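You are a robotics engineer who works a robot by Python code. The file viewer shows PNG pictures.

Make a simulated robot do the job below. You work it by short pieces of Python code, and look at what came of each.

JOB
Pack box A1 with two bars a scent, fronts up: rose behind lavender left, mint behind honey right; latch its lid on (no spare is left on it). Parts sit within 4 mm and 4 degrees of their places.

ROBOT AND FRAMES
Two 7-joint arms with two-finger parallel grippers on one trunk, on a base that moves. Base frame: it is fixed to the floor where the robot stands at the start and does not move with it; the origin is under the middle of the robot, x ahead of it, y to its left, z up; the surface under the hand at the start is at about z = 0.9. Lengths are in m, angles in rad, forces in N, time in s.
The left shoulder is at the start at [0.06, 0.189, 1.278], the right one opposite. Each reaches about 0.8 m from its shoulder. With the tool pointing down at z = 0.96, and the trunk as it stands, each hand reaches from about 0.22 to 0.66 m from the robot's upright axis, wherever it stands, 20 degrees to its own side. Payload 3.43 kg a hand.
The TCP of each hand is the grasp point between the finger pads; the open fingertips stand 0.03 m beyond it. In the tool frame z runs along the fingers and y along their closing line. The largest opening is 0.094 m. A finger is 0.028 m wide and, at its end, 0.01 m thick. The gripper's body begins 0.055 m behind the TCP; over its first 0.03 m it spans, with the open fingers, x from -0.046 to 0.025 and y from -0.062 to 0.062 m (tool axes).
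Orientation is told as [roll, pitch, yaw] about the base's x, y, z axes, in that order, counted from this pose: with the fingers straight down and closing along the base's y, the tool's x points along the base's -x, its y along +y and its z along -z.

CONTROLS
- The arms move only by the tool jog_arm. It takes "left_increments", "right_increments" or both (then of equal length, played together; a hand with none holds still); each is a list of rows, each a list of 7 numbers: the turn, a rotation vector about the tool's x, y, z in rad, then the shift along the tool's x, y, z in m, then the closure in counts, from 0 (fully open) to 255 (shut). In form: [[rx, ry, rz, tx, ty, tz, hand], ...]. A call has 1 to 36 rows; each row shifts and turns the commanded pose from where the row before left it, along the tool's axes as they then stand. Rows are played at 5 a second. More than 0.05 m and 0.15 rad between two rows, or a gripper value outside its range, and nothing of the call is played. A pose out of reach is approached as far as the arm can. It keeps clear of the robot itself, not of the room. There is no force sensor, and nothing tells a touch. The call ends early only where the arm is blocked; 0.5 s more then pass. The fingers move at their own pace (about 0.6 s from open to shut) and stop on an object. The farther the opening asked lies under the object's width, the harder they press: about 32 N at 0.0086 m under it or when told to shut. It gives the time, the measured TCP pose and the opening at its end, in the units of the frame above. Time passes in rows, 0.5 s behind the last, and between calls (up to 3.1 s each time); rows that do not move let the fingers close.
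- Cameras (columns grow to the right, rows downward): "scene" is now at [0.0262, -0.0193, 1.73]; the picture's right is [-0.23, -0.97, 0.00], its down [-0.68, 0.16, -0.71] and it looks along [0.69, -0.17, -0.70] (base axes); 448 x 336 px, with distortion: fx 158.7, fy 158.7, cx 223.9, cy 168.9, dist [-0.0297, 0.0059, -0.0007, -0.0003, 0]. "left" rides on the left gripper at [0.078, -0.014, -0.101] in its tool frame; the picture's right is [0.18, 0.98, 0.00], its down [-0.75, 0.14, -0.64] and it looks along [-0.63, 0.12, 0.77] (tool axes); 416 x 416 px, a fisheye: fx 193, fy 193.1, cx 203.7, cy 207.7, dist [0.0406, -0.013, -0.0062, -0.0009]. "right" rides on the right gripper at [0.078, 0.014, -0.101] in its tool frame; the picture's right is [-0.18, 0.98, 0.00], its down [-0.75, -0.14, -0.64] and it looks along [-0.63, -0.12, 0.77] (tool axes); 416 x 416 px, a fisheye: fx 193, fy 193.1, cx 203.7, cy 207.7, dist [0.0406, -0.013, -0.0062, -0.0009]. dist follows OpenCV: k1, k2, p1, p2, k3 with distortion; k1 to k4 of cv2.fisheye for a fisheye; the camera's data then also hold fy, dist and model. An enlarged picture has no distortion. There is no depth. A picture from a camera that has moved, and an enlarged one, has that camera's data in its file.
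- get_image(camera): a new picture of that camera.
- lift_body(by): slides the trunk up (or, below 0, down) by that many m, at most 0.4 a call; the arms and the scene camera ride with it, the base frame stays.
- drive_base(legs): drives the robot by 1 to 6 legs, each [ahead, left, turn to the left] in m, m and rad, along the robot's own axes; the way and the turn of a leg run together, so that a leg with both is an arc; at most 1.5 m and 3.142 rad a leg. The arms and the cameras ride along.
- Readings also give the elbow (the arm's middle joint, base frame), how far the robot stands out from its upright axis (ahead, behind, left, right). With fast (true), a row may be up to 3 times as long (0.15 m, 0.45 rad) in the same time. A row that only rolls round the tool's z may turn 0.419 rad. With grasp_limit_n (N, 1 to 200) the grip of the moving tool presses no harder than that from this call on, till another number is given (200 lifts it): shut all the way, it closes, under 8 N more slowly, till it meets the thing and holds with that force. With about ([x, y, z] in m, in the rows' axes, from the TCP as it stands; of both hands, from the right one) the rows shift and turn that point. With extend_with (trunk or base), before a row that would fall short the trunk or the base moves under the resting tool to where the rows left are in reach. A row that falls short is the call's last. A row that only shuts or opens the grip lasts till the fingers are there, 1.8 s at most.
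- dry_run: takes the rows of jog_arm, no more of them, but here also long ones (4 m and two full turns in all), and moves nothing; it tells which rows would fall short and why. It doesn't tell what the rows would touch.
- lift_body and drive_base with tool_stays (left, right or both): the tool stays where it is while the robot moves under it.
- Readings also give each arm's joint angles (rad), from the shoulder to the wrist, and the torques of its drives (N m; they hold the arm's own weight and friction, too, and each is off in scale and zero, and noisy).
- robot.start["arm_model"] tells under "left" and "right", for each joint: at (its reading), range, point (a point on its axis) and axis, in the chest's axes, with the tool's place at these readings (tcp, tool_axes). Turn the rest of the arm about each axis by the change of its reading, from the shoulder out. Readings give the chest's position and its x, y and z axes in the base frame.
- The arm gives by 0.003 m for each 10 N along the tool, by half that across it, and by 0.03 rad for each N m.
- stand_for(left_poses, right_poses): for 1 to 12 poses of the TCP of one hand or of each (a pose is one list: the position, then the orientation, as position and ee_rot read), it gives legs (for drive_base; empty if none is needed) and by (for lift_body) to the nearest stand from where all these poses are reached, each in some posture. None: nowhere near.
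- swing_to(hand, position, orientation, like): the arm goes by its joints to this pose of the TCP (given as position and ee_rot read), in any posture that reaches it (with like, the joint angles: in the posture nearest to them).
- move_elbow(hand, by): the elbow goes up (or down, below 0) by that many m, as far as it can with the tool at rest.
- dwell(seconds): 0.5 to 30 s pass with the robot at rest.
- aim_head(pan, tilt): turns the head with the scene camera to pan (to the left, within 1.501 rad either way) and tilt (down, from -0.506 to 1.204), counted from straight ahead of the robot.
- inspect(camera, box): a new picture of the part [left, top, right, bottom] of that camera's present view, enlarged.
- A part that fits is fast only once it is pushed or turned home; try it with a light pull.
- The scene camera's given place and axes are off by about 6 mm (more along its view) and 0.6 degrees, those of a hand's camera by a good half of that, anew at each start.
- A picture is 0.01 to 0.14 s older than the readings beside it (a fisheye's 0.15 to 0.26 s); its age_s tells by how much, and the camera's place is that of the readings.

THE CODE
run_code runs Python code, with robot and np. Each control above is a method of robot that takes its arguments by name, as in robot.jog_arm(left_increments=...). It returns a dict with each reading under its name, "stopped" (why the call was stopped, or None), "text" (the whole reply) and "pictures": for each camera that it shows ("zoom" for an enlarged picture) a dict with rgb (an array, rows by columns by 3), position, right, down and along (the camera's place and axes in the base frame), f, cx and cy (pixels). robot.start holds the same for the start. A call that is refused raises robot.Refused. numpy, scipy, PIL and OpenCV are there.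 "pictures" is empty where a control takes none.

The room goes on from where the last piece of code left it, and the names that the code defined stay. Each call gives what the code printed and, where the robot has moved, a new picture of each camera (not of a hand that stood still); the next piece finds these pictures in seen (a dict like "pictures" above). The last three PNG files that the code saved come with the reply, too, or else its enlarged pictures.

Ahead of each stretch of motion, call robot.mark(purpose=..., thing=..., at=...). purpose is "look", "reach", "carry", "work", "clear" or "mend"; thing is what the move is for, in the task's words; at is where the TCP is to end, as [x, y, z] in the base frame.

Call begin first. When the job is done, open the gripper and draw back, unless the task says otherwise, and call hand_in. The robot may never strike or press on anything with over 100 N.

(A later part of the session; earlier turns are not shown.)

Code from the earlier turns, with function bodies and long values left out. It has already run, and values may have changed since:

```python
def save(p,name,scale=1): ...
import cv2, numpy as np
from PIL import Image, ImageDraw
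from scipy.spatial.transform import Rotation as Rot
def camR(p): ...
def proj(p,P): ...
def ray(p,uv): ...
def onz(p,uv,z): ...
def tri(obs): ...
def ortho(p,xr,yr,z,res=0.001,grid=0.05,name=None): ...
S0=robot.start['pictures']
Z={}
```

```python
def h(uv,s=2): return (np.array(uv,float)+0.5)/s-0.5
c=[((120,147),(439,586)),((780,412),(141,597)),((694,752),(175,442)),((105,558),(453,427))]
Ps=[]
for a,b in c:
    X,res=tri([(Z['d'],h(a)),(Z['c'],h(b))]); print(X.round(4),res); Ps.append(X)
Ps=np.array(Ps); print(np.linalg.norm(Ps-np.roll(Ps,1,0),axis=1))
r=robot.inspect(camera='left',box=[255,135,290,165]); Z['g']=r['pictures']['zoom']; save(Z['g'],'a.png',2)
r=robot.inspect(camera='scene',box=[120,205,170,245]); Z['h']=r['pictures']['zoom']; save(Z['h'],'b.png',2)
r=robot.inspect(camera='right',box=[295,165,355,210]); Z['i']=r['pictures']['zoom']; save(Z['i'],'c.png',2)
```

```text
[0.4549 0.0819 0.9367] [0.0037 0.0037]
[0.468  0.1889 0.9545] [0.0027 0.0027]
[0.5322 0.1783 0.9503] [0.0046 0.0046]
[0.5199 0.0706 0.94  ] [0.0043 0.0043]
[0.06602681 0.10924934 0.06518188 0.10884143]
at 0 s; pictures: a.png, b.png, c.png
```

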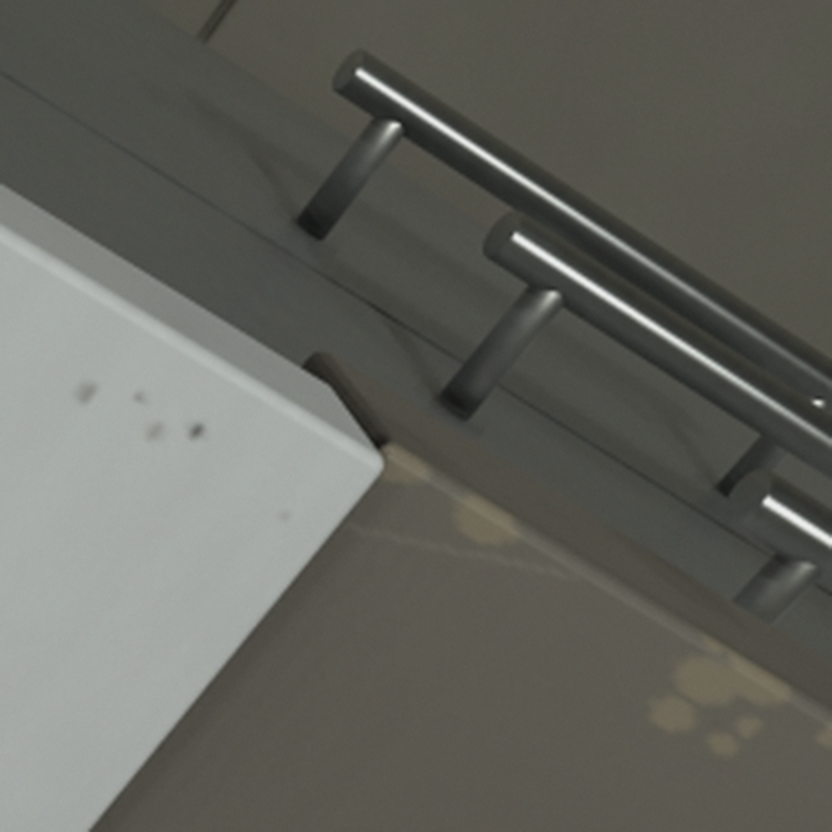

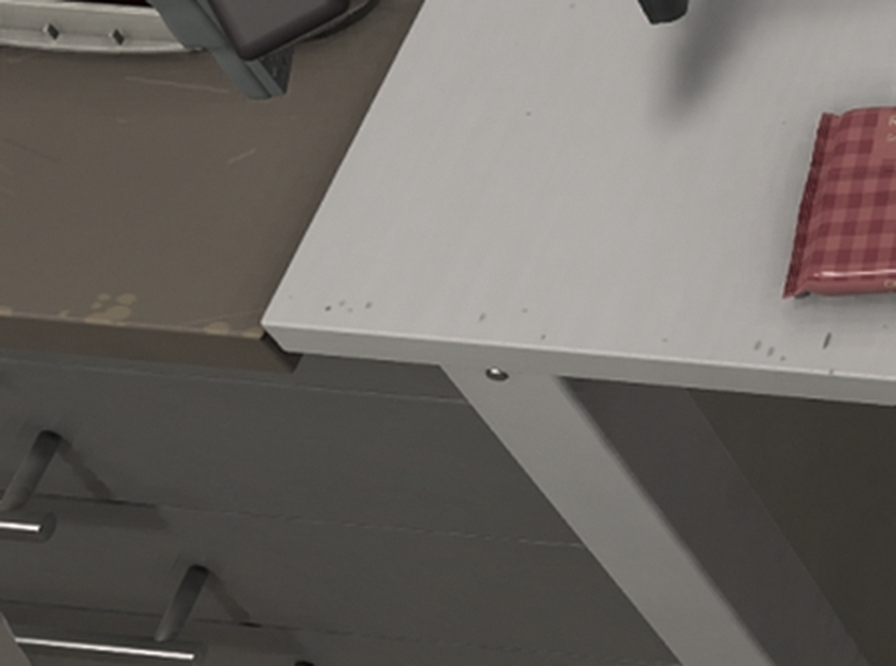

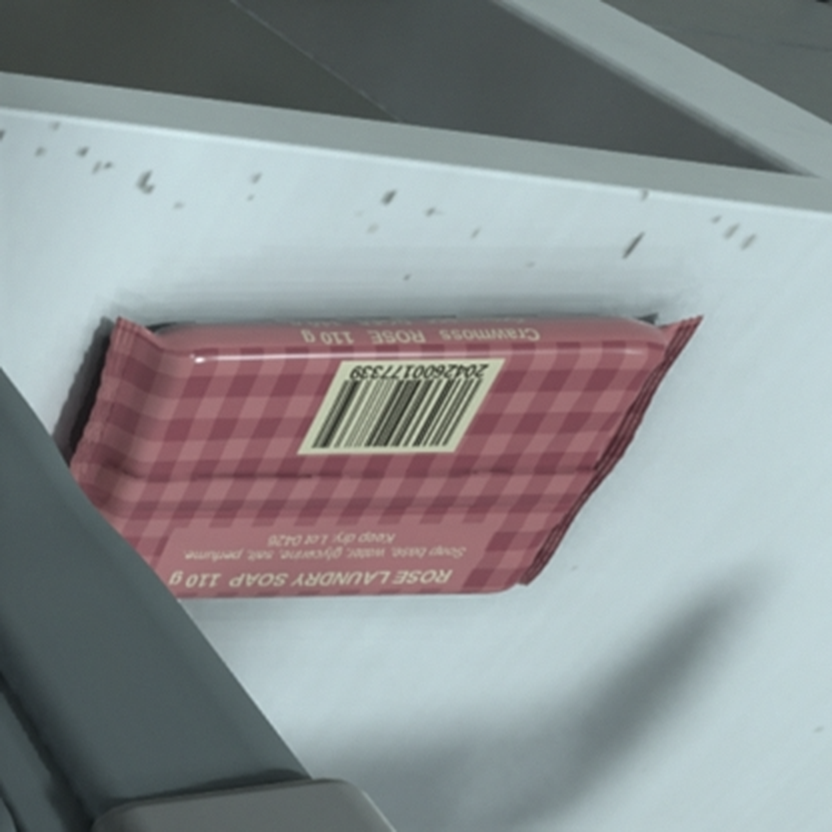

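```python
print('corner',tri([(Z['g'],h((384,463))),(Z['f'],h((247,96)))]), tri([(Z['g'],h((384,463))),(Z['f'],h((247,96))),(Z['h'],h((262,322)))]))
for a,b,c in [((120,147),(118,316),(439,586)),((780,412),(703,317),(141,597)),((694,752),(527,585),(175,442)),((351,288),(341,361),(331,570)),((539,358),(505,359),(246,573)),((519,487),(451,451),(253,519)),((337,421),(298,453),(335,516)),((722,303),(632,246),None),((425,102),(389,197),None)]:
    X,res=tri([(Z['d'],h(a)),(Z['i'],h(b))]); print(X.round(4),res, (proj(Z['c'],X)*2+.5-np.array(c)).round(1) if c else '')
```

```text
corner (array([0.51598672, 0.36370286, 0.89776169]), array([0.0029, 0.0029])) (array([0.5212101 , 0.36751027, 0.89921367]), array([0.0082, 0.004 , 0.0111]))
[0.4572 0.0731 0.9128] [0.0014 0.0014] [28.4 27.7]
[0.4779 0.1865 0.9126] [0.0022 0.0022] [30.3 31.9]
[0.5466 0.1755 0.9107] [0.0008 0.0008] [27.2 29. ]
[0.4695 0.1127 0.9216] [0.0015 0.0015] [28.4 26.6]
[0.4749 0.1444 0.9211] [0.0019 0.0019] [30.7 29.3]
[0.497  0.1409 0.9203] [0.0013 0.0013] [32.1 31.1]
[0.4908 0.1092 0.9221] [0.0009 0.0009] [30.8 28.8]
[0.4637 0.1736 0.9051] [0.0023 0.0023] 
[0.4427 0.1223 0.9076] [0.0022 0.0022]
at 0 s; pictures: none, as the robot has not moved
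```

```python
ZT=0.903
print(onz(Z['e'],[h((2,76)),h((830,180))],ZT), onz(Z['f'],[h((247,96))],ZT))
a=onz(Z['e'],[h((2,76))],ZT)[0]; b=onz(Z['f'],[h((247,96))],ZT)[0]
d=b-a; TH=np.arctan2(d[1],d[0])-np.pi/2; print(np.degrees(TH))
def RT(th): return np.array([[np.cos(th),-np.sin(th),0],[np.sin(th),np.cos(th),0],[0,0,1]])
def T2B(p): return np.asarray(p,float)@RT(TH).T
def B2T(p): return np.asarray(p,float)@RT(TH)
def orthoT(p,xr,yr,z,res=0.001,grid=0.05,name=None):
    q=dict(p)
    for k in ['position','right','down','along']: q[k]=B2T(p[k])
    return ortho(q,xr,yr,z,res,grid,name)
orthoT(Z['e'],(0.35,0.85),(-0.6,-0.1),ZT+0.01,0.0005,0.05,'a.png')
r=robot.inspect(camera='right',box=[20,235,110,315]); Z['j']=r['pictures']['zoom']; save(Z['j'],'b.png',2)
r=robot.inspect(camera='right',box=[150,0,280,80]); Z['k']=r['pictures']['zoom']; save(Z['k'],'c.png',2)
```

```text
[[ 0.23278986 -0.52196242  0.903     ]
 [ 0.32012124 -0.24806363  0.903     ]] [[0.51446165 0.3553392  0.903     ]]
-17.800062602660564
at 0 s; pictures: a.png, b.png, c.png
```

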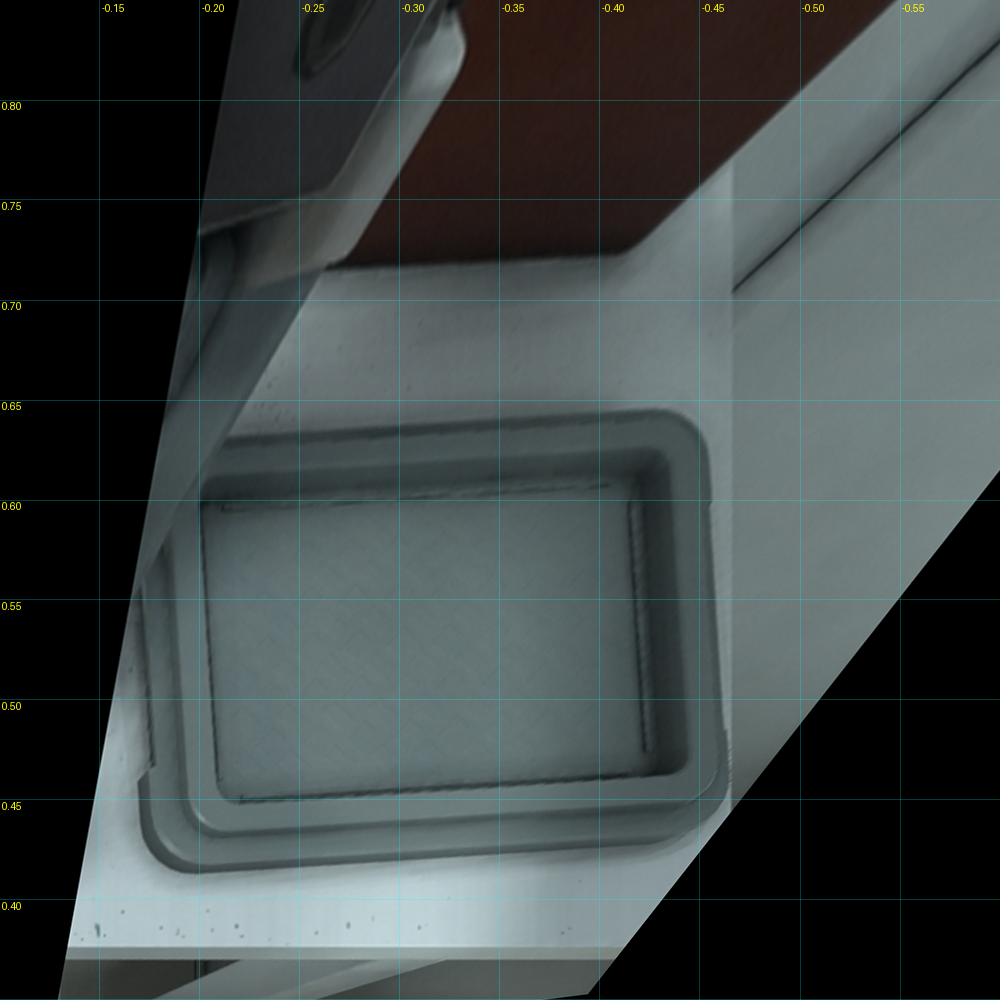

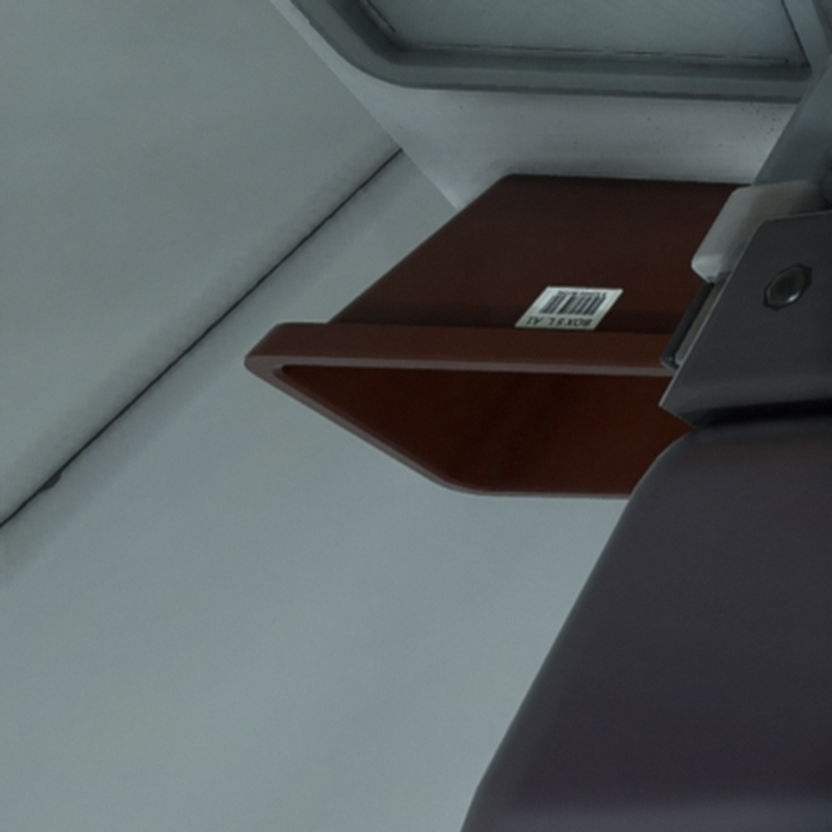

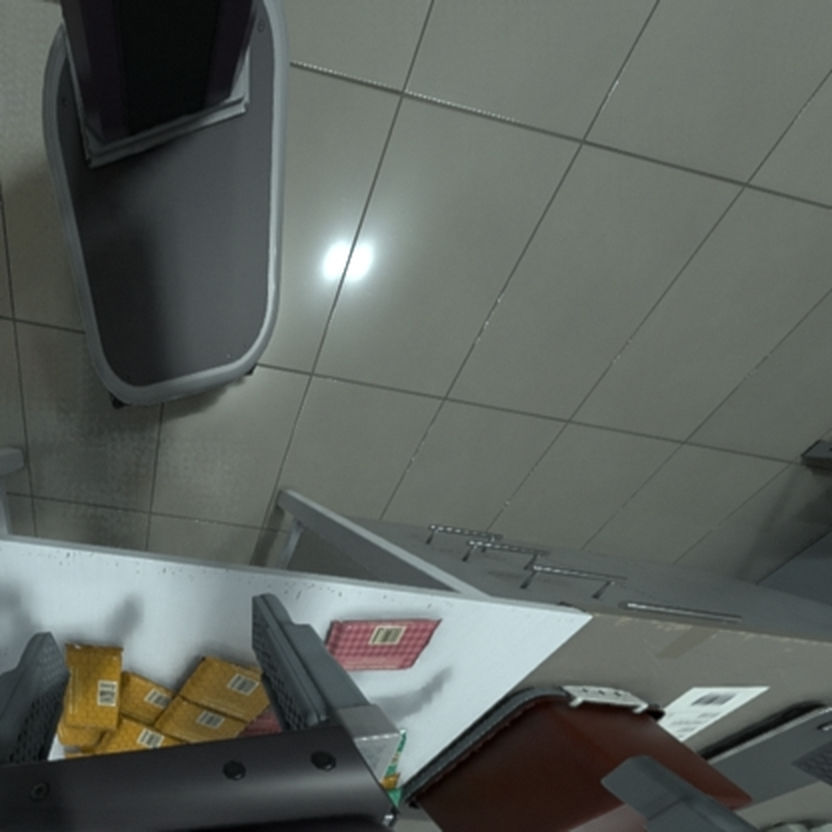

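```python
for z in [0.1,0.15,0.2,0.25,0.3,0.35]:
    print(z, onz(Z['k'],[h((88,165)),h((247,108)),h((118,400)),h((252,365)),h((180,395))],z)[:,:2].round(3).tolist())
for z in [1.0,1.02,1.03,1.04,1.05,1.06]:
    print(z, B2T(onz(Z['j'],[h((247,364)),h((400,360)),h((660,366)),h((350,422)),h((470,494)),h((620,499))],z))[:,:2].round(3).tolist())
print(B2T(onz(Z['j'],[h((510,175)),h((740,184))],ZT)))
print(B2T(onz(Z['j'],[h((400,150)),h((0,525))],0)))
print(B2T(onz(Z['a'],[h((333,77)),h((700,95))],ZT)))
```

```text
0.1 [[-0.131, -0.143], [-0.133, 0.161], [0.212, -0.172], [0.21, 0.174], [0.232, -0.01]]
0.15 [[-0.114, -0.14], [-0.116, 0.15], [0.214, -0.168], [0.212, 0.163], [0.233, -0.014]]
0.2 [[-0.096, -0.138], [-0.098, 0.139], [0.216, -0.165], [0.214, 0.151], [0.235, -0.017]]
0.25 [[-0.079, -0.135], [-0.08, 0.127], [0.218, -0.161], [0.216, 0.139], [0.236, -0.021]]
0.3 [[-0.061, -0.133], [-0.063, 0.116], [0.22, -0.157], [0.219, 0.127], [0.237, -0.024]]
0.35 [[-0.044, -0.13], [-0.045, 0.105], [0.223, -0.153], [0.221, 0.116], [0.238, -0.028]]
1.0 [[0.814, -0.544], [0.797, -0.448], [0.786, -0.294], [0.901, -0.534], [1.043, -0.525], [1.04, -0.41]]
1.02 [[0.764, -0.493], [0.748, -0.406], [0.738, -0.266], [0.842, -0.485], [0.97, -0.477], [0.968, -0.372]]
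1.03 [[0.738, -0.468], [0.723, -0.386], [0.714, -0.253], [0.813, -0.46], [0.934, -0.452], [0.932, -0.353]]
1.04 [[0.713, -0.443], [0.699, -0.365], [0.69, -0.239], [0.783, -0.435], [0.898, -0.428], [0.896, -0.334]]
1.05 [[0.688, -0.418], [0.674, -0.344], [0.666, -0.226], [0.754, -0.41], [0.862, -0.403], [0.86, -0.315]]
1.06 [[0.662, -0.392], [0.65, -0.323], [0.642, -0.212], [0.724, -0.386], [0.826, -0.379], [0.824, -0.296]]
[[ 0.73985264 -0.42576594  0.903     ]
 [ 0.73102952 -0.27745463  0.903     ]]
[[ 2.02331431 -1.87489254  0.        ]
 [ 5.40451574 -5.49677759  0.        ]]
[[1.00386794 0.51633451 0.903     ]
 [1.00410634 0.35533563 0.903     ]]
at 0 s; pictures: none, as the robot has not moved
```

```python
from scipy.optimize import least_squares
AM=robot.start['arm_model']
R0=np.diag([-1.,1.,-1.])
def rpy2R(rpy): return Rot.from_euler('xyz',rpy).as_matrix()@R0
def R2rpy(R): return Rot.from_matrix(R@R0.T).as_euler('xyz')
def rodr(a,t):
    K=np.array([[0,-a[2],a[1]],[a[2],0,-a[0]],[-a[1],a[0],0]]); return np.eye(3)+np.sin(t)*K+(1-np.cos(t))*K@K
for s in AM:
    m=AM[s]; m['A']=np.array(m['axis']); m['A']/=np.linalg.norm(m['A'],axis=1,keepdims=True); m['P']=np.array(m['point']); m['q0']=np.array(m['at']); m['rng']=np.array(m['range'])
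    u_,_,vt=np.linalg.svd(np.array(m['tool_axes']).T); m['R']=u_@vt
def fk(s,q,full=False):
    m=AM[s]; R=np.eye(3); t=np.zeros(3); pts=[]
    for i in range(7):
        pts.append(R@m['P'][i]+t)
        Ri=rodr(m['A'][i],q[i]-m['q0'][i]); ti=m['P'][i]-Ri@m['P'][i]
        t=R@ti+t; R=R@Ri
    p=R@np.array(m['tcp'])+t; Rt=R@m['R']
    return (p,Rt,np.array(pts)) if full else (p,Rt)
def ik(s,p,R,q0,w=0.003,margin=0.03):
    m=AM[s]; lo=m['rng'][:,0]+margin; hi=m['rng'][:,1]-margin
    q0=np.clip(q0,lo+1e-4,hi-1e-4)
    def f(q):
        pp,RR=fk(s,q); return np.r_[pp-p,0.3*Rot.from_matrix(RR@R.T).as_rotvec(),w*(q-q0)]
    r=least_squares(f,q0,bounds=(lo,hi)); e=f(r.x)
    return r.x,np.linalg.norm(e[:3]),np.linalg.norm(e[3:6])/0.3
st=robot.start
for s in ['left','right']:
    p,R=fk(s,np.array(st[s+'_joint angles'])); C=np.array(st['chest axes']).T
    print(C@p+st['chest position'],st[s+'_position'],R2rpy(C@R))
# reach of a vertical tool, by distance ahead of the shoulder and height under the chest
for dz in [-0.15,-0.25,-0.35,-0.45,-0.5]:
    ok=[]
    for d in np.arange(0.06,0.62,0.02):
        q,e1,e2=ik('right',np.array([0.058+d,-0.189,dz]),R0,np.array([0,0.4,0.3,1.9,0,0.5,0]))
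        if e1<1e-3 and e2<5e-3: ok.append(round(d,2))
    print(dz,ok[0],ok[-1])
```

```text
[0.47716979 0.22726147 1.12873563] [0.4797, 0.2283, 1.1278] [-8.82454647e-06 -5.00449420e-04  7.01200598e-05]
[ 0.33237531 -0.10444209  1.11472198] [0.3343, -0.1041, 1.1137] [-0.00017259  0.00045156 -0.00193338]
-0.15 0.16 0.5
-0.25 0.06 0.54
-0.35 0.06 0.56
-0.45 0.06 0.54
-0.5 0.06 0.5
at 0 s; pictures: none, as the robot has not moved
```

```python
import time,pickle
def tiles(cam,box,sx=None,sy=None):
    if sx is None: sx,sy=(66,48) if cam=='scene' else (52,52)
    nx=int(np.ceil((box[2]-box[0])/sx)); ny=int(np.ceil((box[3]-box[1])/sy))
    xs=np.linspace(box[0],box[2],nx+1); ys=np.linspace(box[1],box[3],ny+1); out=[]
    W,H=(448,336) if cam=='scene' else (416,416)
    for i in range(nx):
        for j in range(ny):
            b=[max(0,int(xs[i])-2),max(0,int(ys[j])-2),min(W,int(xs[i+1])+2),min(H,int(ys[j+1])+2)]
            try:
                z=robot.inspect(camera=cam,box=b)['pictures']['zoom']; z['cam']=cam; out.append(z)
            except robot.Refused as e: print(b,e)
    return out
def sample(ts,P,cor=None):
    out=np.zeros(P.shape[:-1]+(3,),np.uint8); best=np.zeros(P.shape[:-1])
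    for p in ts:
        if cor: p=cor(p)
        uv=proj(p,P).astype(np.float32); H,W=p['rgb'].shape[:2]
        m=(uv[...,0]>1)&(uv[...,0]<W-2)&(uv[...,1]>1)&(uv[...,1]<H-2)&(p['f']>best)
        if not m.any(): continue
        im=cv2.remap(p['rgb'],uv[...,0],uv[...,1],cv2.INTER_CUBIC); out[m]=im[m]; best[m]=p['f']
    return out
def top(ts,ur,vr,z,res=0.0005,grid=0.05,name=None,cor=None,gain=1.0):
    xs=np.arange(ur[1],ur[0],-res); ys=np.arange(vr[1],vr[0],-res)
    Y,X=np.meshgrid(ys,xs); P=T2B(np.stack([X,Y,np.full_like(X,z)],-1))
    im=sample(ts,P,cor)
    if gain!=1: im=(255*(im/255.)**(1/gain)).astype(np.uint8)
    I=Image.fromarray(im); d=ImageDraw.Draw(I,'RGBA')
    if grid:
        for x in np.arange(np.ceil(ur[0]/grid)*grid,ur[1],grid):
            r=(ur[1]-x)/res; d.line([(0,r),(I.width,r)],fill=(0,255,255,50)); d.text((2,r),'%.2f'%x,fill=(255,255,0))
        for y in np.arange(np.ceil(vr[0]/grid)*grid,vr[1],grid):
            c=(vr[1]-y)/res; d.line([(c,0),(c,I.height)],fill=(0,255,255,50)); d.text((c+2,2),'%.2f'%y,fill=(255,255,0))
    if name: I.save(name)
    return I
t0=time.time()
V={}
V['s0']=tiles('scene',[130,145,262,241])
V['l0']=tiles('left',[0,60,260,268])
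V['r0']=tiles('right',[0,130,364,286])
print(time.time()-t0)
for k,n in zip(['s0','l0','r0'],'abc'): top(V[k],(0.35,1.05),(-0.5,0.55),0.92,0.0008,0.1,n+'.png')
```

```text
31.617861032485962
at 0 s; pictures: a.png, b.png, c.png
```

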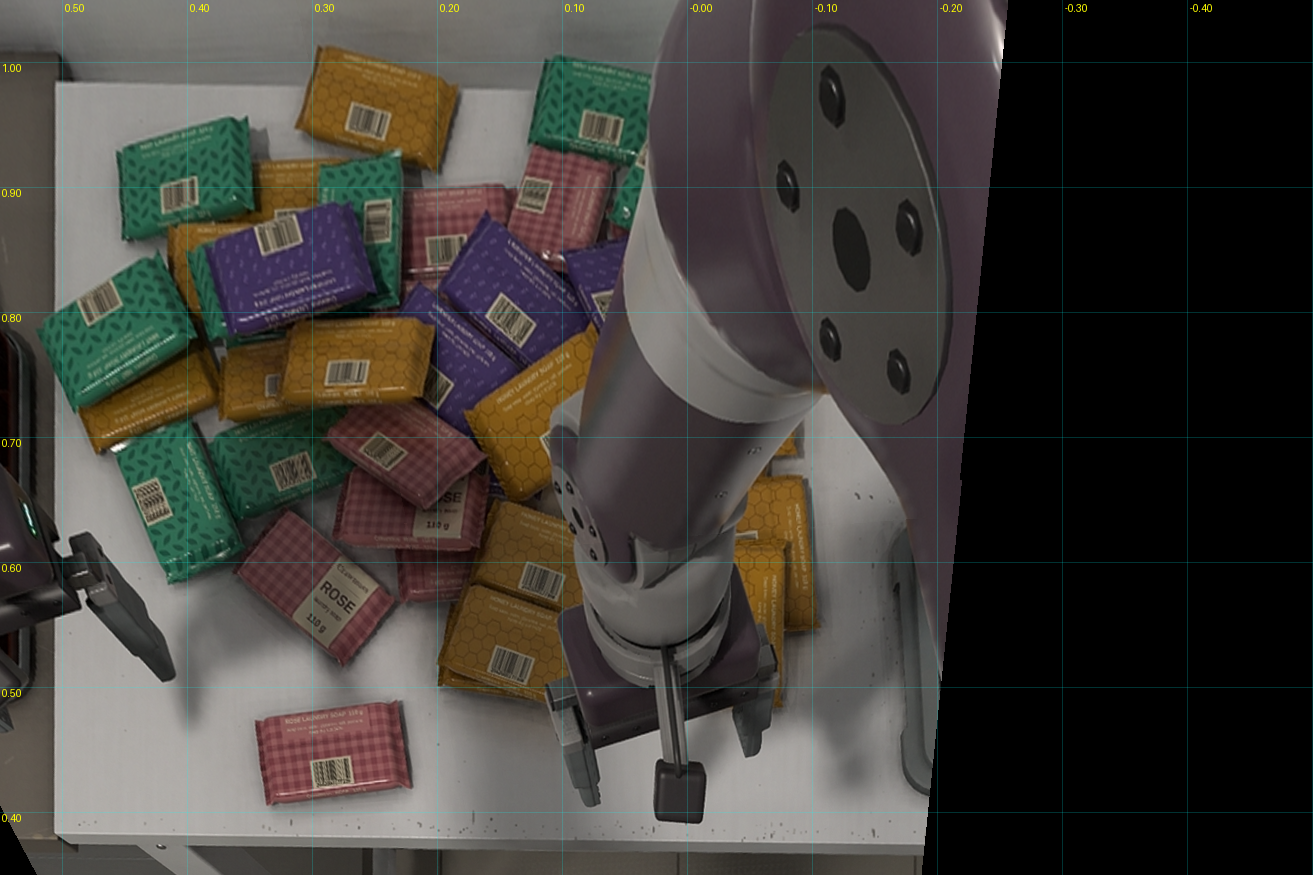

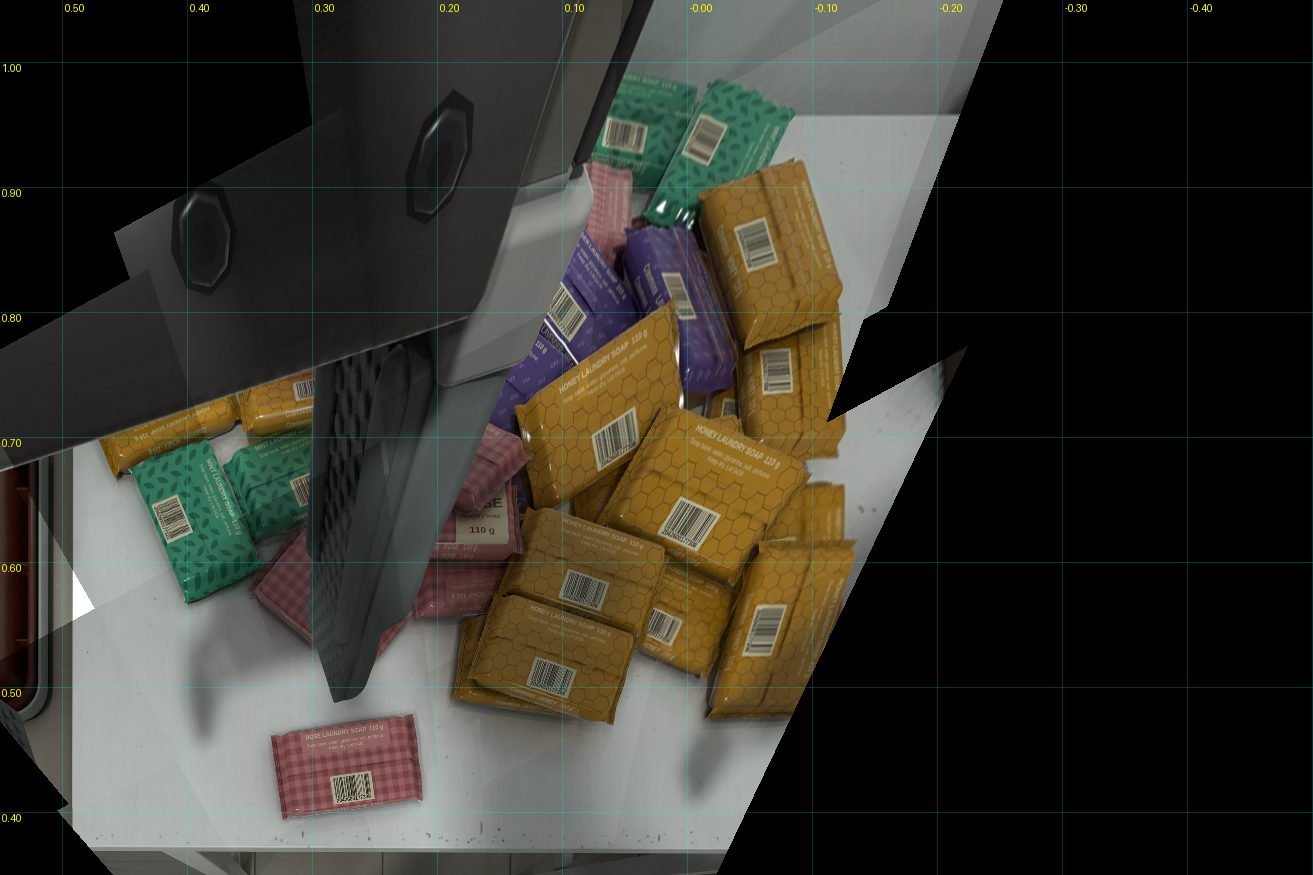

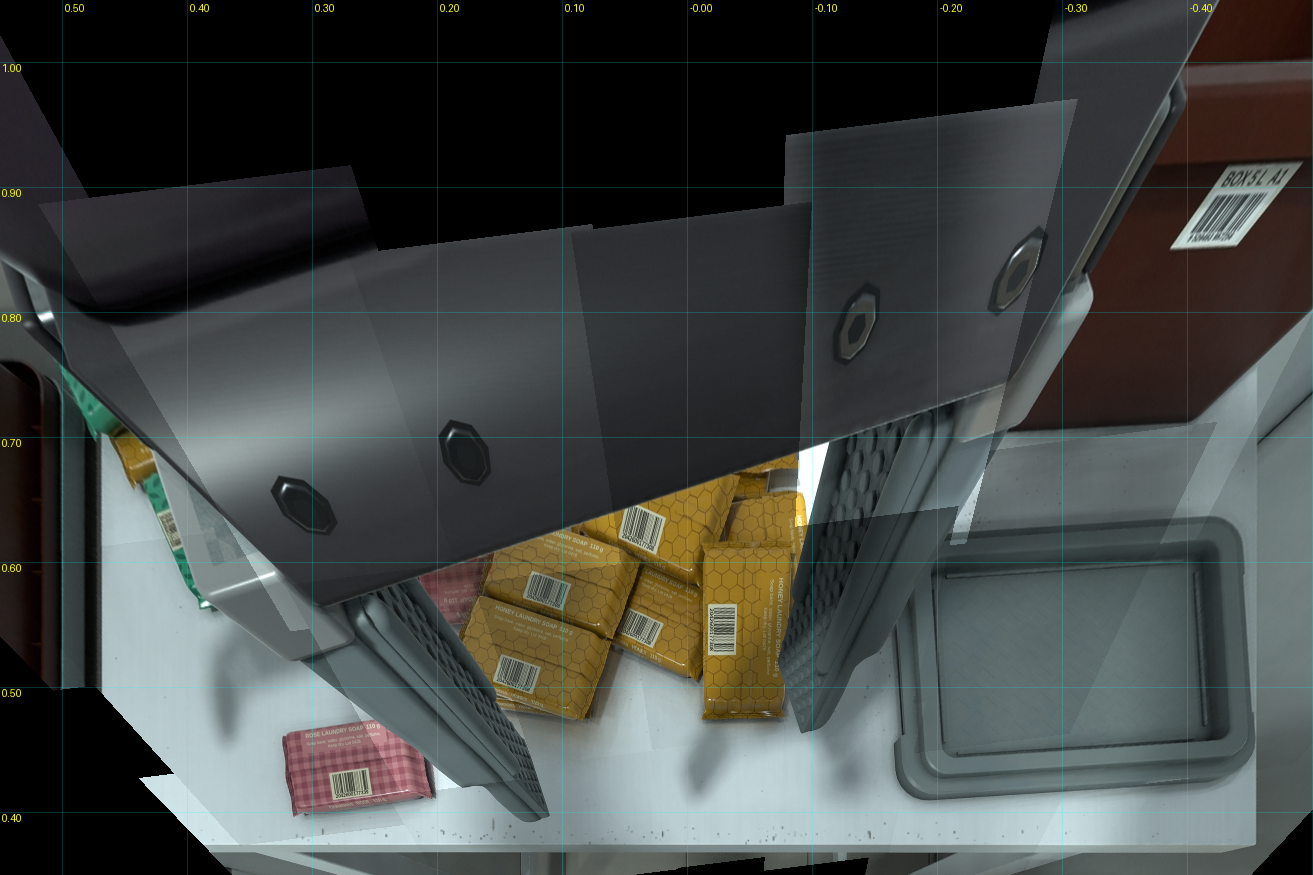

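```python
ST=dict(robot.start)
def upd(r):
    global ST
    if r.get('stopped'): print('STOPPED:',r['stopped'])
    for k,v in r.items():
        if k not in('pictures',): ST[k]=v
    return r
def legto(u,v,th):
    x,y,hd=ST['robot x, y, heading']; D=T2B([u,v,0])[:2]-np.array([x,y]); D=RT(hd)[:2,:2].T@D; t=th-hd
    Vm=np.eye(2) if abs(t)<1e-6 else np.array([[np.sin(t),-(1-np.cos(t))],[1-np.cos(t),np.sin(t)]])/t
    w=np.linalg.solve(Vm,D); return [float(w[0]),float(w[1]),float(t)]
leg=legto(0.31,0.01,TH); print(leg)
robot.mark(purpose='reach',thing='bars and box A1',at=T2B([0.645,-0.095,1.194]).tolist())
r=upd(robot.lift_body(by=0.08)); 
r=upd(robot.drive_base(legs=[leg])); print(r['text'])
```

```text
[0.3088132270033454, -0.03908778560597346, -0.312669699477538]
time: 4.4
left_position: [0.8263, -0.0145, 1.2082]
left_ee_rot: [0.0, 0.001, -0.308]
left_gripper_width: 0.0939
left_joint angles: [0.093, 0.611, 0.031, 1.777, 0.0, 0.724, -0.093]
left_joint torques: [-0.27, -12.14, -9.95, -3.21, -0.12, -0.07, 0.06]
left_elbow: [0.6229, 0.0297, 1.5945]
right_position: [0.5876, -0.285, 1.1934]
right_ee_rot: [0.001, 0.004, -0.306]
right_gripper_width: 0.0939
right_joint angles: [-0.304, 0.199, 0.332, 2.182, 0.0, 0.428, 0.304]
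right_joint torques: [-0.95, -10.66, -5.86, -3.33, -0.1, -0.07, -0.04]
right_elbow: [0.4394, -0.2852, 1.6319]
trunk travel left (down, up): [-0.929, 0.061]
robot x, y, heading: [0.3017, -0.0845, -0.307]
stands out: [0.526, 0.243, 0.289, 0.271]
chest position: [0.3032, -0.0864, 1.357]
chest axes: [[0.9531, -0.3028, -0.0021], [0.3028, 0.9531, -0.0002], [0.0021, -0.0004, 1.0]]
head pan, tilt: [-0.234, 0.778]
at 4 s; pictures: scene, right, left
```

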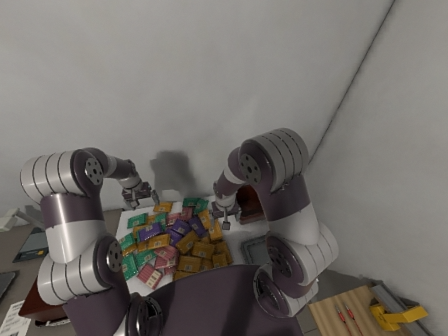

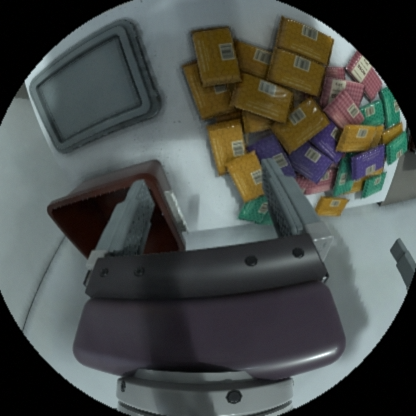

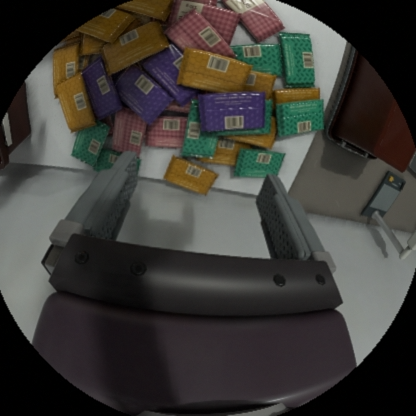

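```python
print({k:v for k,v in seen['scene'].items() if k!='rgb'})
V['s1']=tiles('scene',[112,190,306,290])
V['l1']=tiles('left',[30,0,340,200])
V['r1']=tiles('right',[20,10,416,270])
for k,n in zip(['s1','l1','r1'],'abc'): top(V[k],(0.35,1.05),(-0.5,0.55),0.92,0.0008,0.1,n+'.png',gain=1.2)
```

```text
{'position': array([ 0.3197, -0.1124,  1.809 ]), 'right': array([-5.159e-01, -8.566e-01,  7.000e-04]), 'down': array([-0.6027,  0.3624, -0.7109]), 'along': array([ 0.6087, -0.3672, -0.7033]), 'f': 158.7, 'cx': 223.9, 'cy': 168.9, 'fy': 158.7, 'dist': array([-0.0297,  0.0059, -0.0007, -0.0003,  0.    ]), 'model': 'radial', 'age_s': 0.044}
at 4 s; pictures: a.png, b.png, c.png
```

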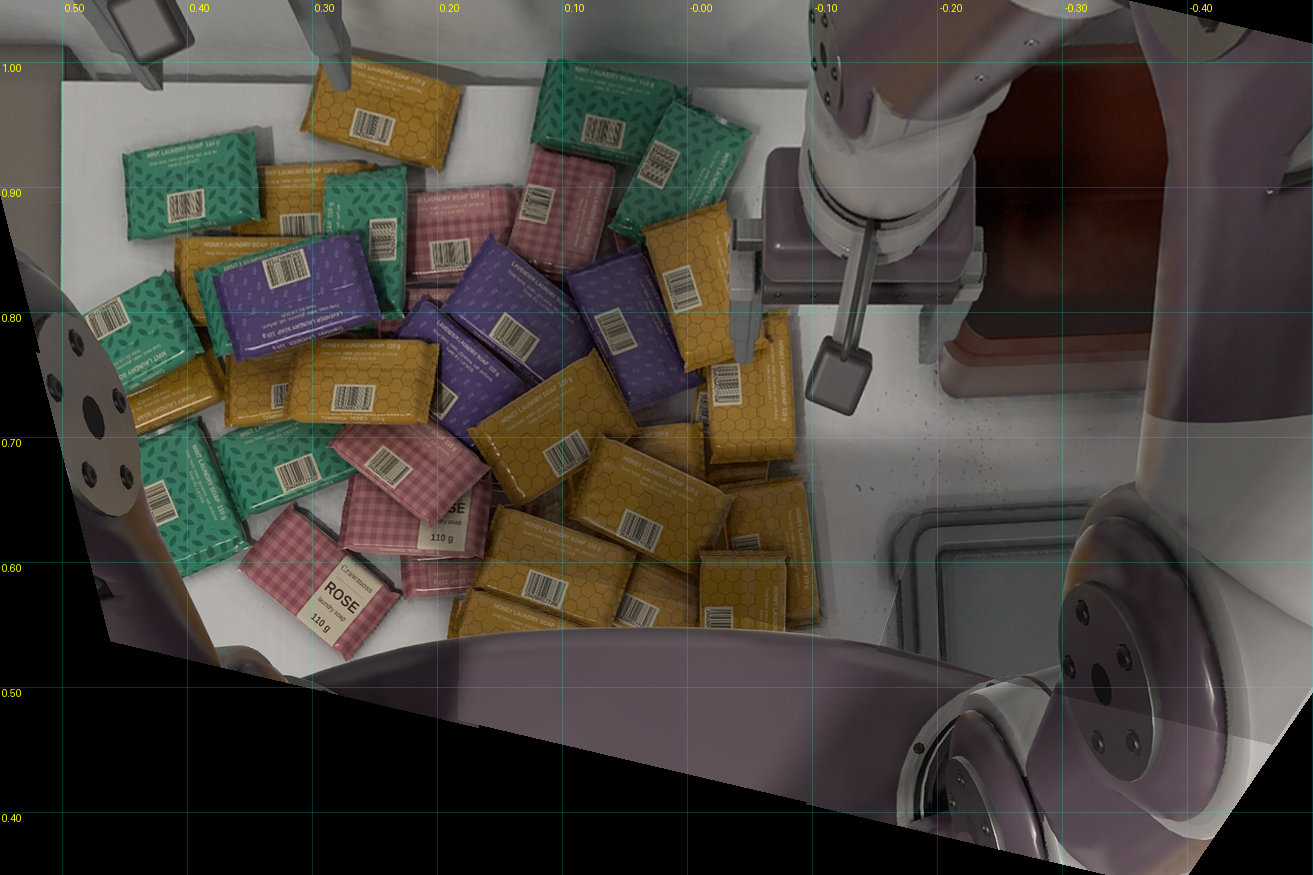

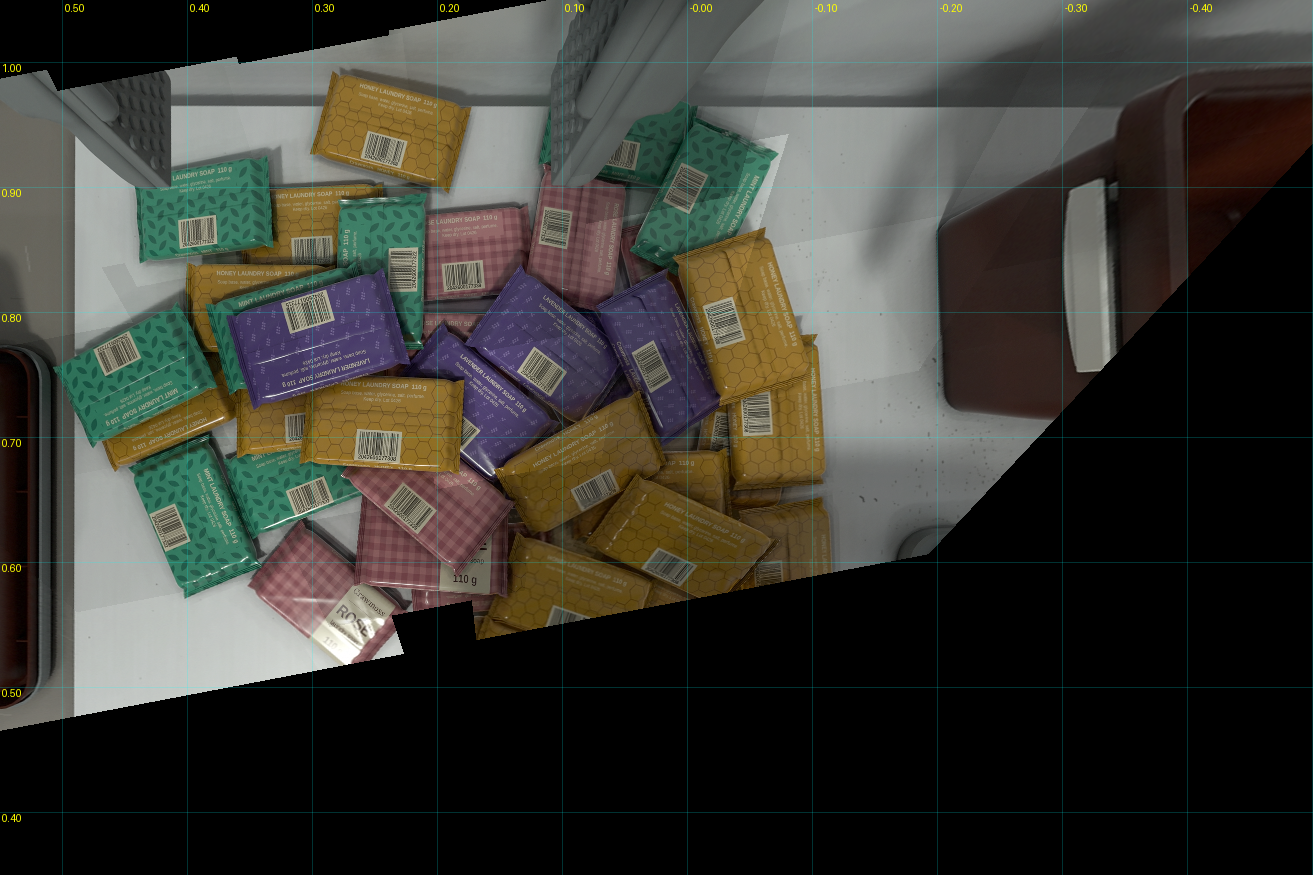

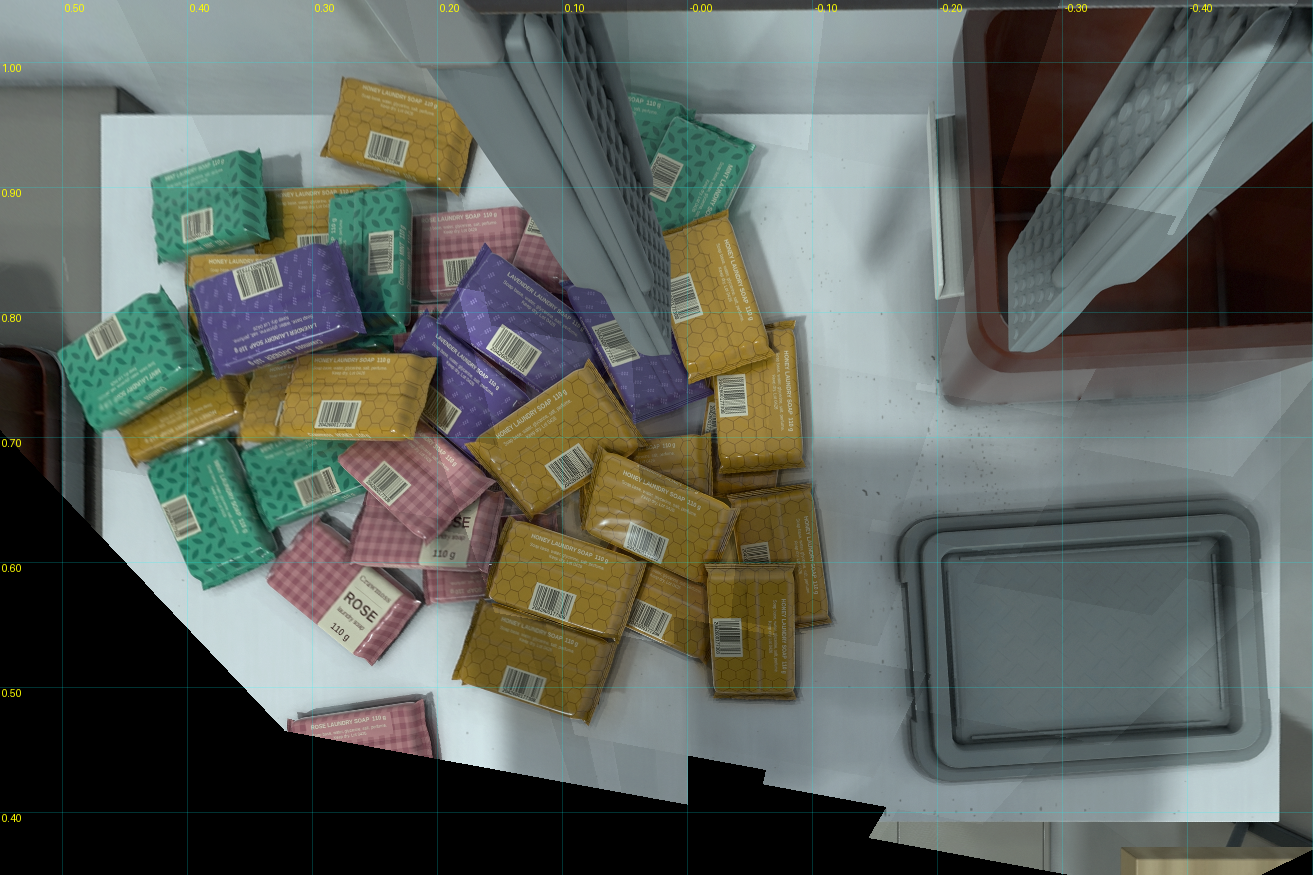

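```python
for n,c,b in zip('mno',['right','left','scene'],[[135,155,205,250],[0,90,40,170],[215,175,285,230]]):
    r=robot.inspect(camera=c,box=b); print(r['text']); Z[n]=r['pictures']['zoom']
    save((255*(Z[n]['rgb']/255.)**(1/1.4)).astype(np.uint8),n+'.png',2)
```

```text
4.13 times; it has an f, cx and cy of its own
1.14 times; it has an f, cx and cy of its own
5.98 times; it has an f, cx and cy of its own
at 4 s; pictures: m.png, n.png, o.png
```

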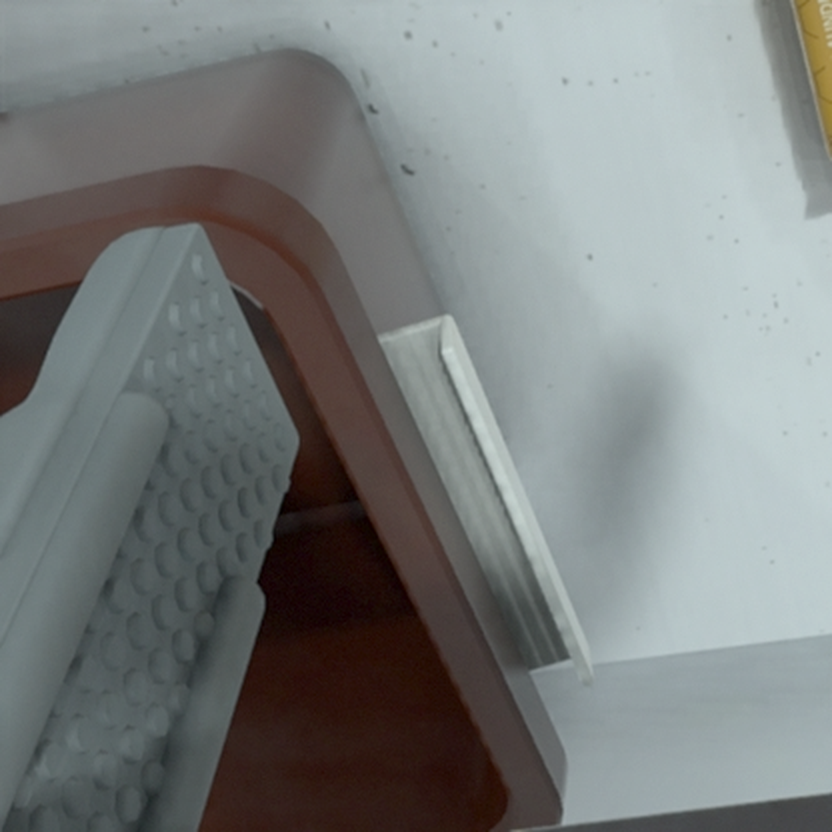

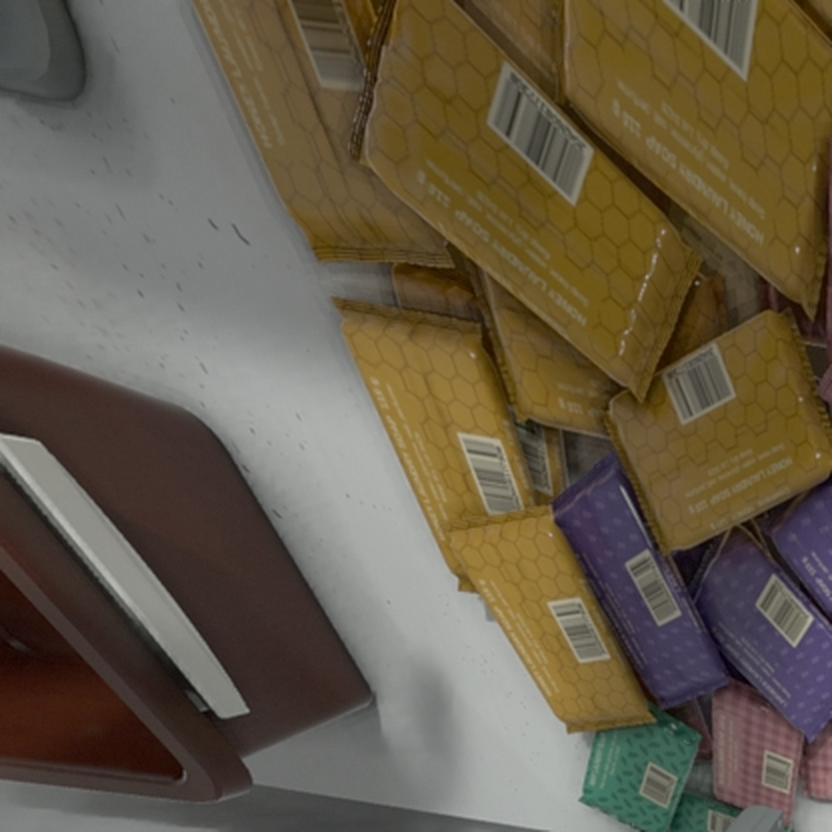

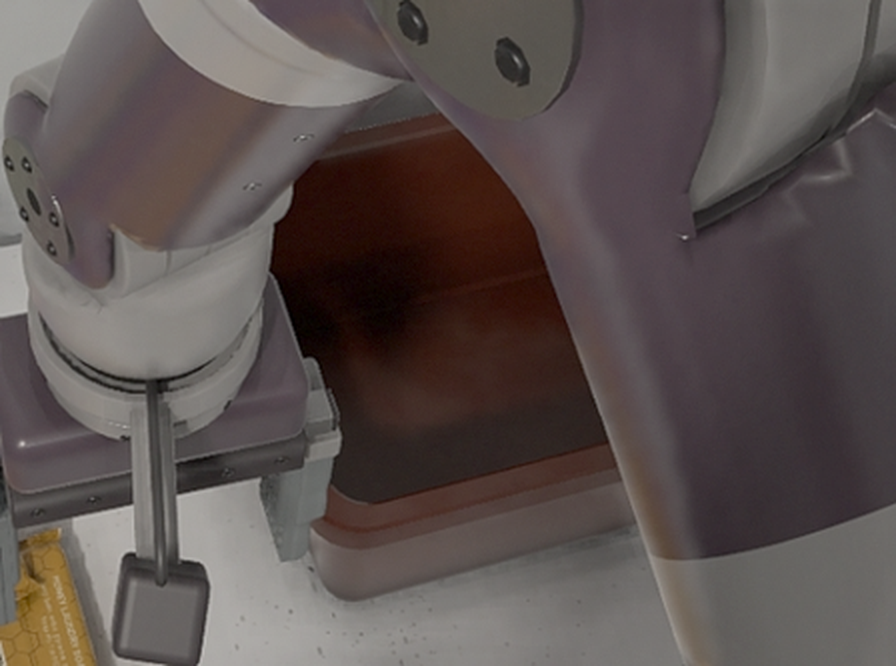

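```python
import scipy.sparse as sp
META={k:{'cam':V[k][0]['cam'],'stand':int(k[1])} for k in V}
CAL={c:np.zeros(6) for c in ['scene','left','right']}   # rotvec, shift in camera axes
VC={}   # per view small corrections (world rotvec about camera, world shift)
SC={0:np.zeros(3),1:np.zeros(3)}  # per stand odometry correction (dx,dy,dyaw about SP)
SP={0:np.zeros(3),1:np.array([0.3017,-0.0845,0])}
def posecor(R,t,cal,sc,spv,vc):
    t=t+R@cal[3:]; R=R@Rot.from_rotvec(cal[:3]).as_matrix()
    R=Rot.from_rotvec(vc[:3]).as_matrix()@R; t=t+vc[3:]
    Q=RT(sc[2]); return Q@R, Q@(t-spv)+spv+np.array([sc[0],sc[1],0])
def corr(p,key=None,cam=None,stand=None):
    if key is not None: cam=META[key]['cam']; stand=META[key]['stand']
    R,t=posecor(camR(p),np.array(p['position']),CAL[cam],SC[stand],SP[stand],VC.get(key,np.zeros(6)))
    q=dict(p); q['position']=t; q['right'],q['down'],q['along']=R.T; return q
def CV(key): return [corr(p,key) for p in V[key]]
def grid3(ur,vr,z,res):
    xs=np.arange(ur[1],ur[0],-res); ys=np.arange(vr[1],vr[0],-res)
    Y,X=np.meshgrid(ys,xs); return T2B(np.stack([X,Y,np.full_like(X,z)],-1))
sift=cv2.SIFT_create(contrastThreshold=0.015)
FE={}
def feats(key,ur=(0.36,1.02),vr=(-0.5,0.53),z=0.935,res=0.0005):
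    ts=CV(key); im=sample(ts,grid3(ur,vr,z,res)); g=cv2.cvtColor(im,cv2.COLOR_RGB2GRAY)
    mask=cv2.erode((im.sum(-1)>0).astype(np.uint8),np.ones((15,15)))
    g=cv2.createCLAHE(2.0,(12,12)).apply(g)
    kp,des=sift.detectAndCompute(g,mask)
    xy=np.array([k.pt for k in kp])-0.25; P=T2B(np.c_[ur[1]-xy[:,1]*res,vr[1]-xy[:,0]*res,np.full(len(xy),z)])
    d=(P-ts[0]['position'])@camR(ts[0]); d/=np.linalg.norm(d,axis=1,keepdims=True)
    des=np.sqrt(des/des.sum(1,keepdims=True))
    FE[key]=dict(P=P,d=d,des=des,ang=np.array([k.angle for k in kp]),size=np.array([k.size for k in kp]))
    return len(kp)
def rays(key,d):
    c=corr(V[key][0],key); return c['position'],d@camR(c).T
def tri2(o1,d1,o2,d2):
    b=o2-o1; n=np.cross(d1,d2); nn=(n*n).sum(-1)
    t1=(np.cross(b,d2)*n).sum(-1)/nn; t2=(np.cross(b,d1)*n).sum(-1)/nn
    return (o1+d1*t1[...,None]+o2+d2*t2[...,None])/2,(n*b).sum(-1)/np.sqrt(nn)
def match(k1,k2,gate=0.02,ratio=0.8,zr=(0.86,1.02)):
    a,b=FE[k1],FE[k2]; S=a['des']@b['des'].T
    D=np.linalg.norm(a['P'][:,None,:2].astype(np.float32)-b['P'][None,:,:2].astype(np.float32),axis=-1)
    da=np.abs((a['ang'][:,None]-b['ang'][None]+180)%360-180); ds=np.abs(np.log(a['size'][:,None]/b['size'][None]))
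    S[(D>0.07)|(da>25)|(ds>0.4)]=0
    j=S.argmax(1); i=np.arange(len(j)); s1=S[i,j]; ok=S.argmax(0)[j]==i
    S[i,j]=0; s2=S.max(1); ok&=(np.sqrt(np.maximum(2-2*s1,0))<ratio*np.sqrt(2-2*s2))&(s1>0.9)
    i,j=i[ok],j[ok]; X,e=tri2(*rays(k1,a['d'][i]),*rays(k2,b['d'][j]))
    ok=(np.abs(e)<gate)&(X[:,2]>zr[0])&(X[:,2]<zr[1])
    return i[ok],j[ok],X[ok],e[ok]
t0=time.time()
for k in V: print(k,feats(k),time.time()-t0)
import itertools
M={}
for k1,k2 in itertools.combinations(V,2):
    i,j,X,e=match(k1,k2,0.03); M[k1,k2]=(i,j); print(k1,k2,len(i),np.median(e).round(4) if len(i) else '', np.percentile(np.abs(e-np.median(e)),70).round(4) if len(i) else '')
print(time.time()-t0)
```

```text
s0 15613 8.097518920898438
l0 10746 17.882489681243896
r0 6181 26.312870264053345
s1 24732 33.299174785614014
l1 11355 44.08443212509155
r1 15062 60.26967692375183
s0 l0 630 0.0102 0.0049
s0 r0 314 -0.0069 0.0071

Python died in this piece (out of memory, or a crash in a library). The names are as they were before it; the robot is as its last call left it.
at 4 s; pictures: none, as the robot has not moved
```

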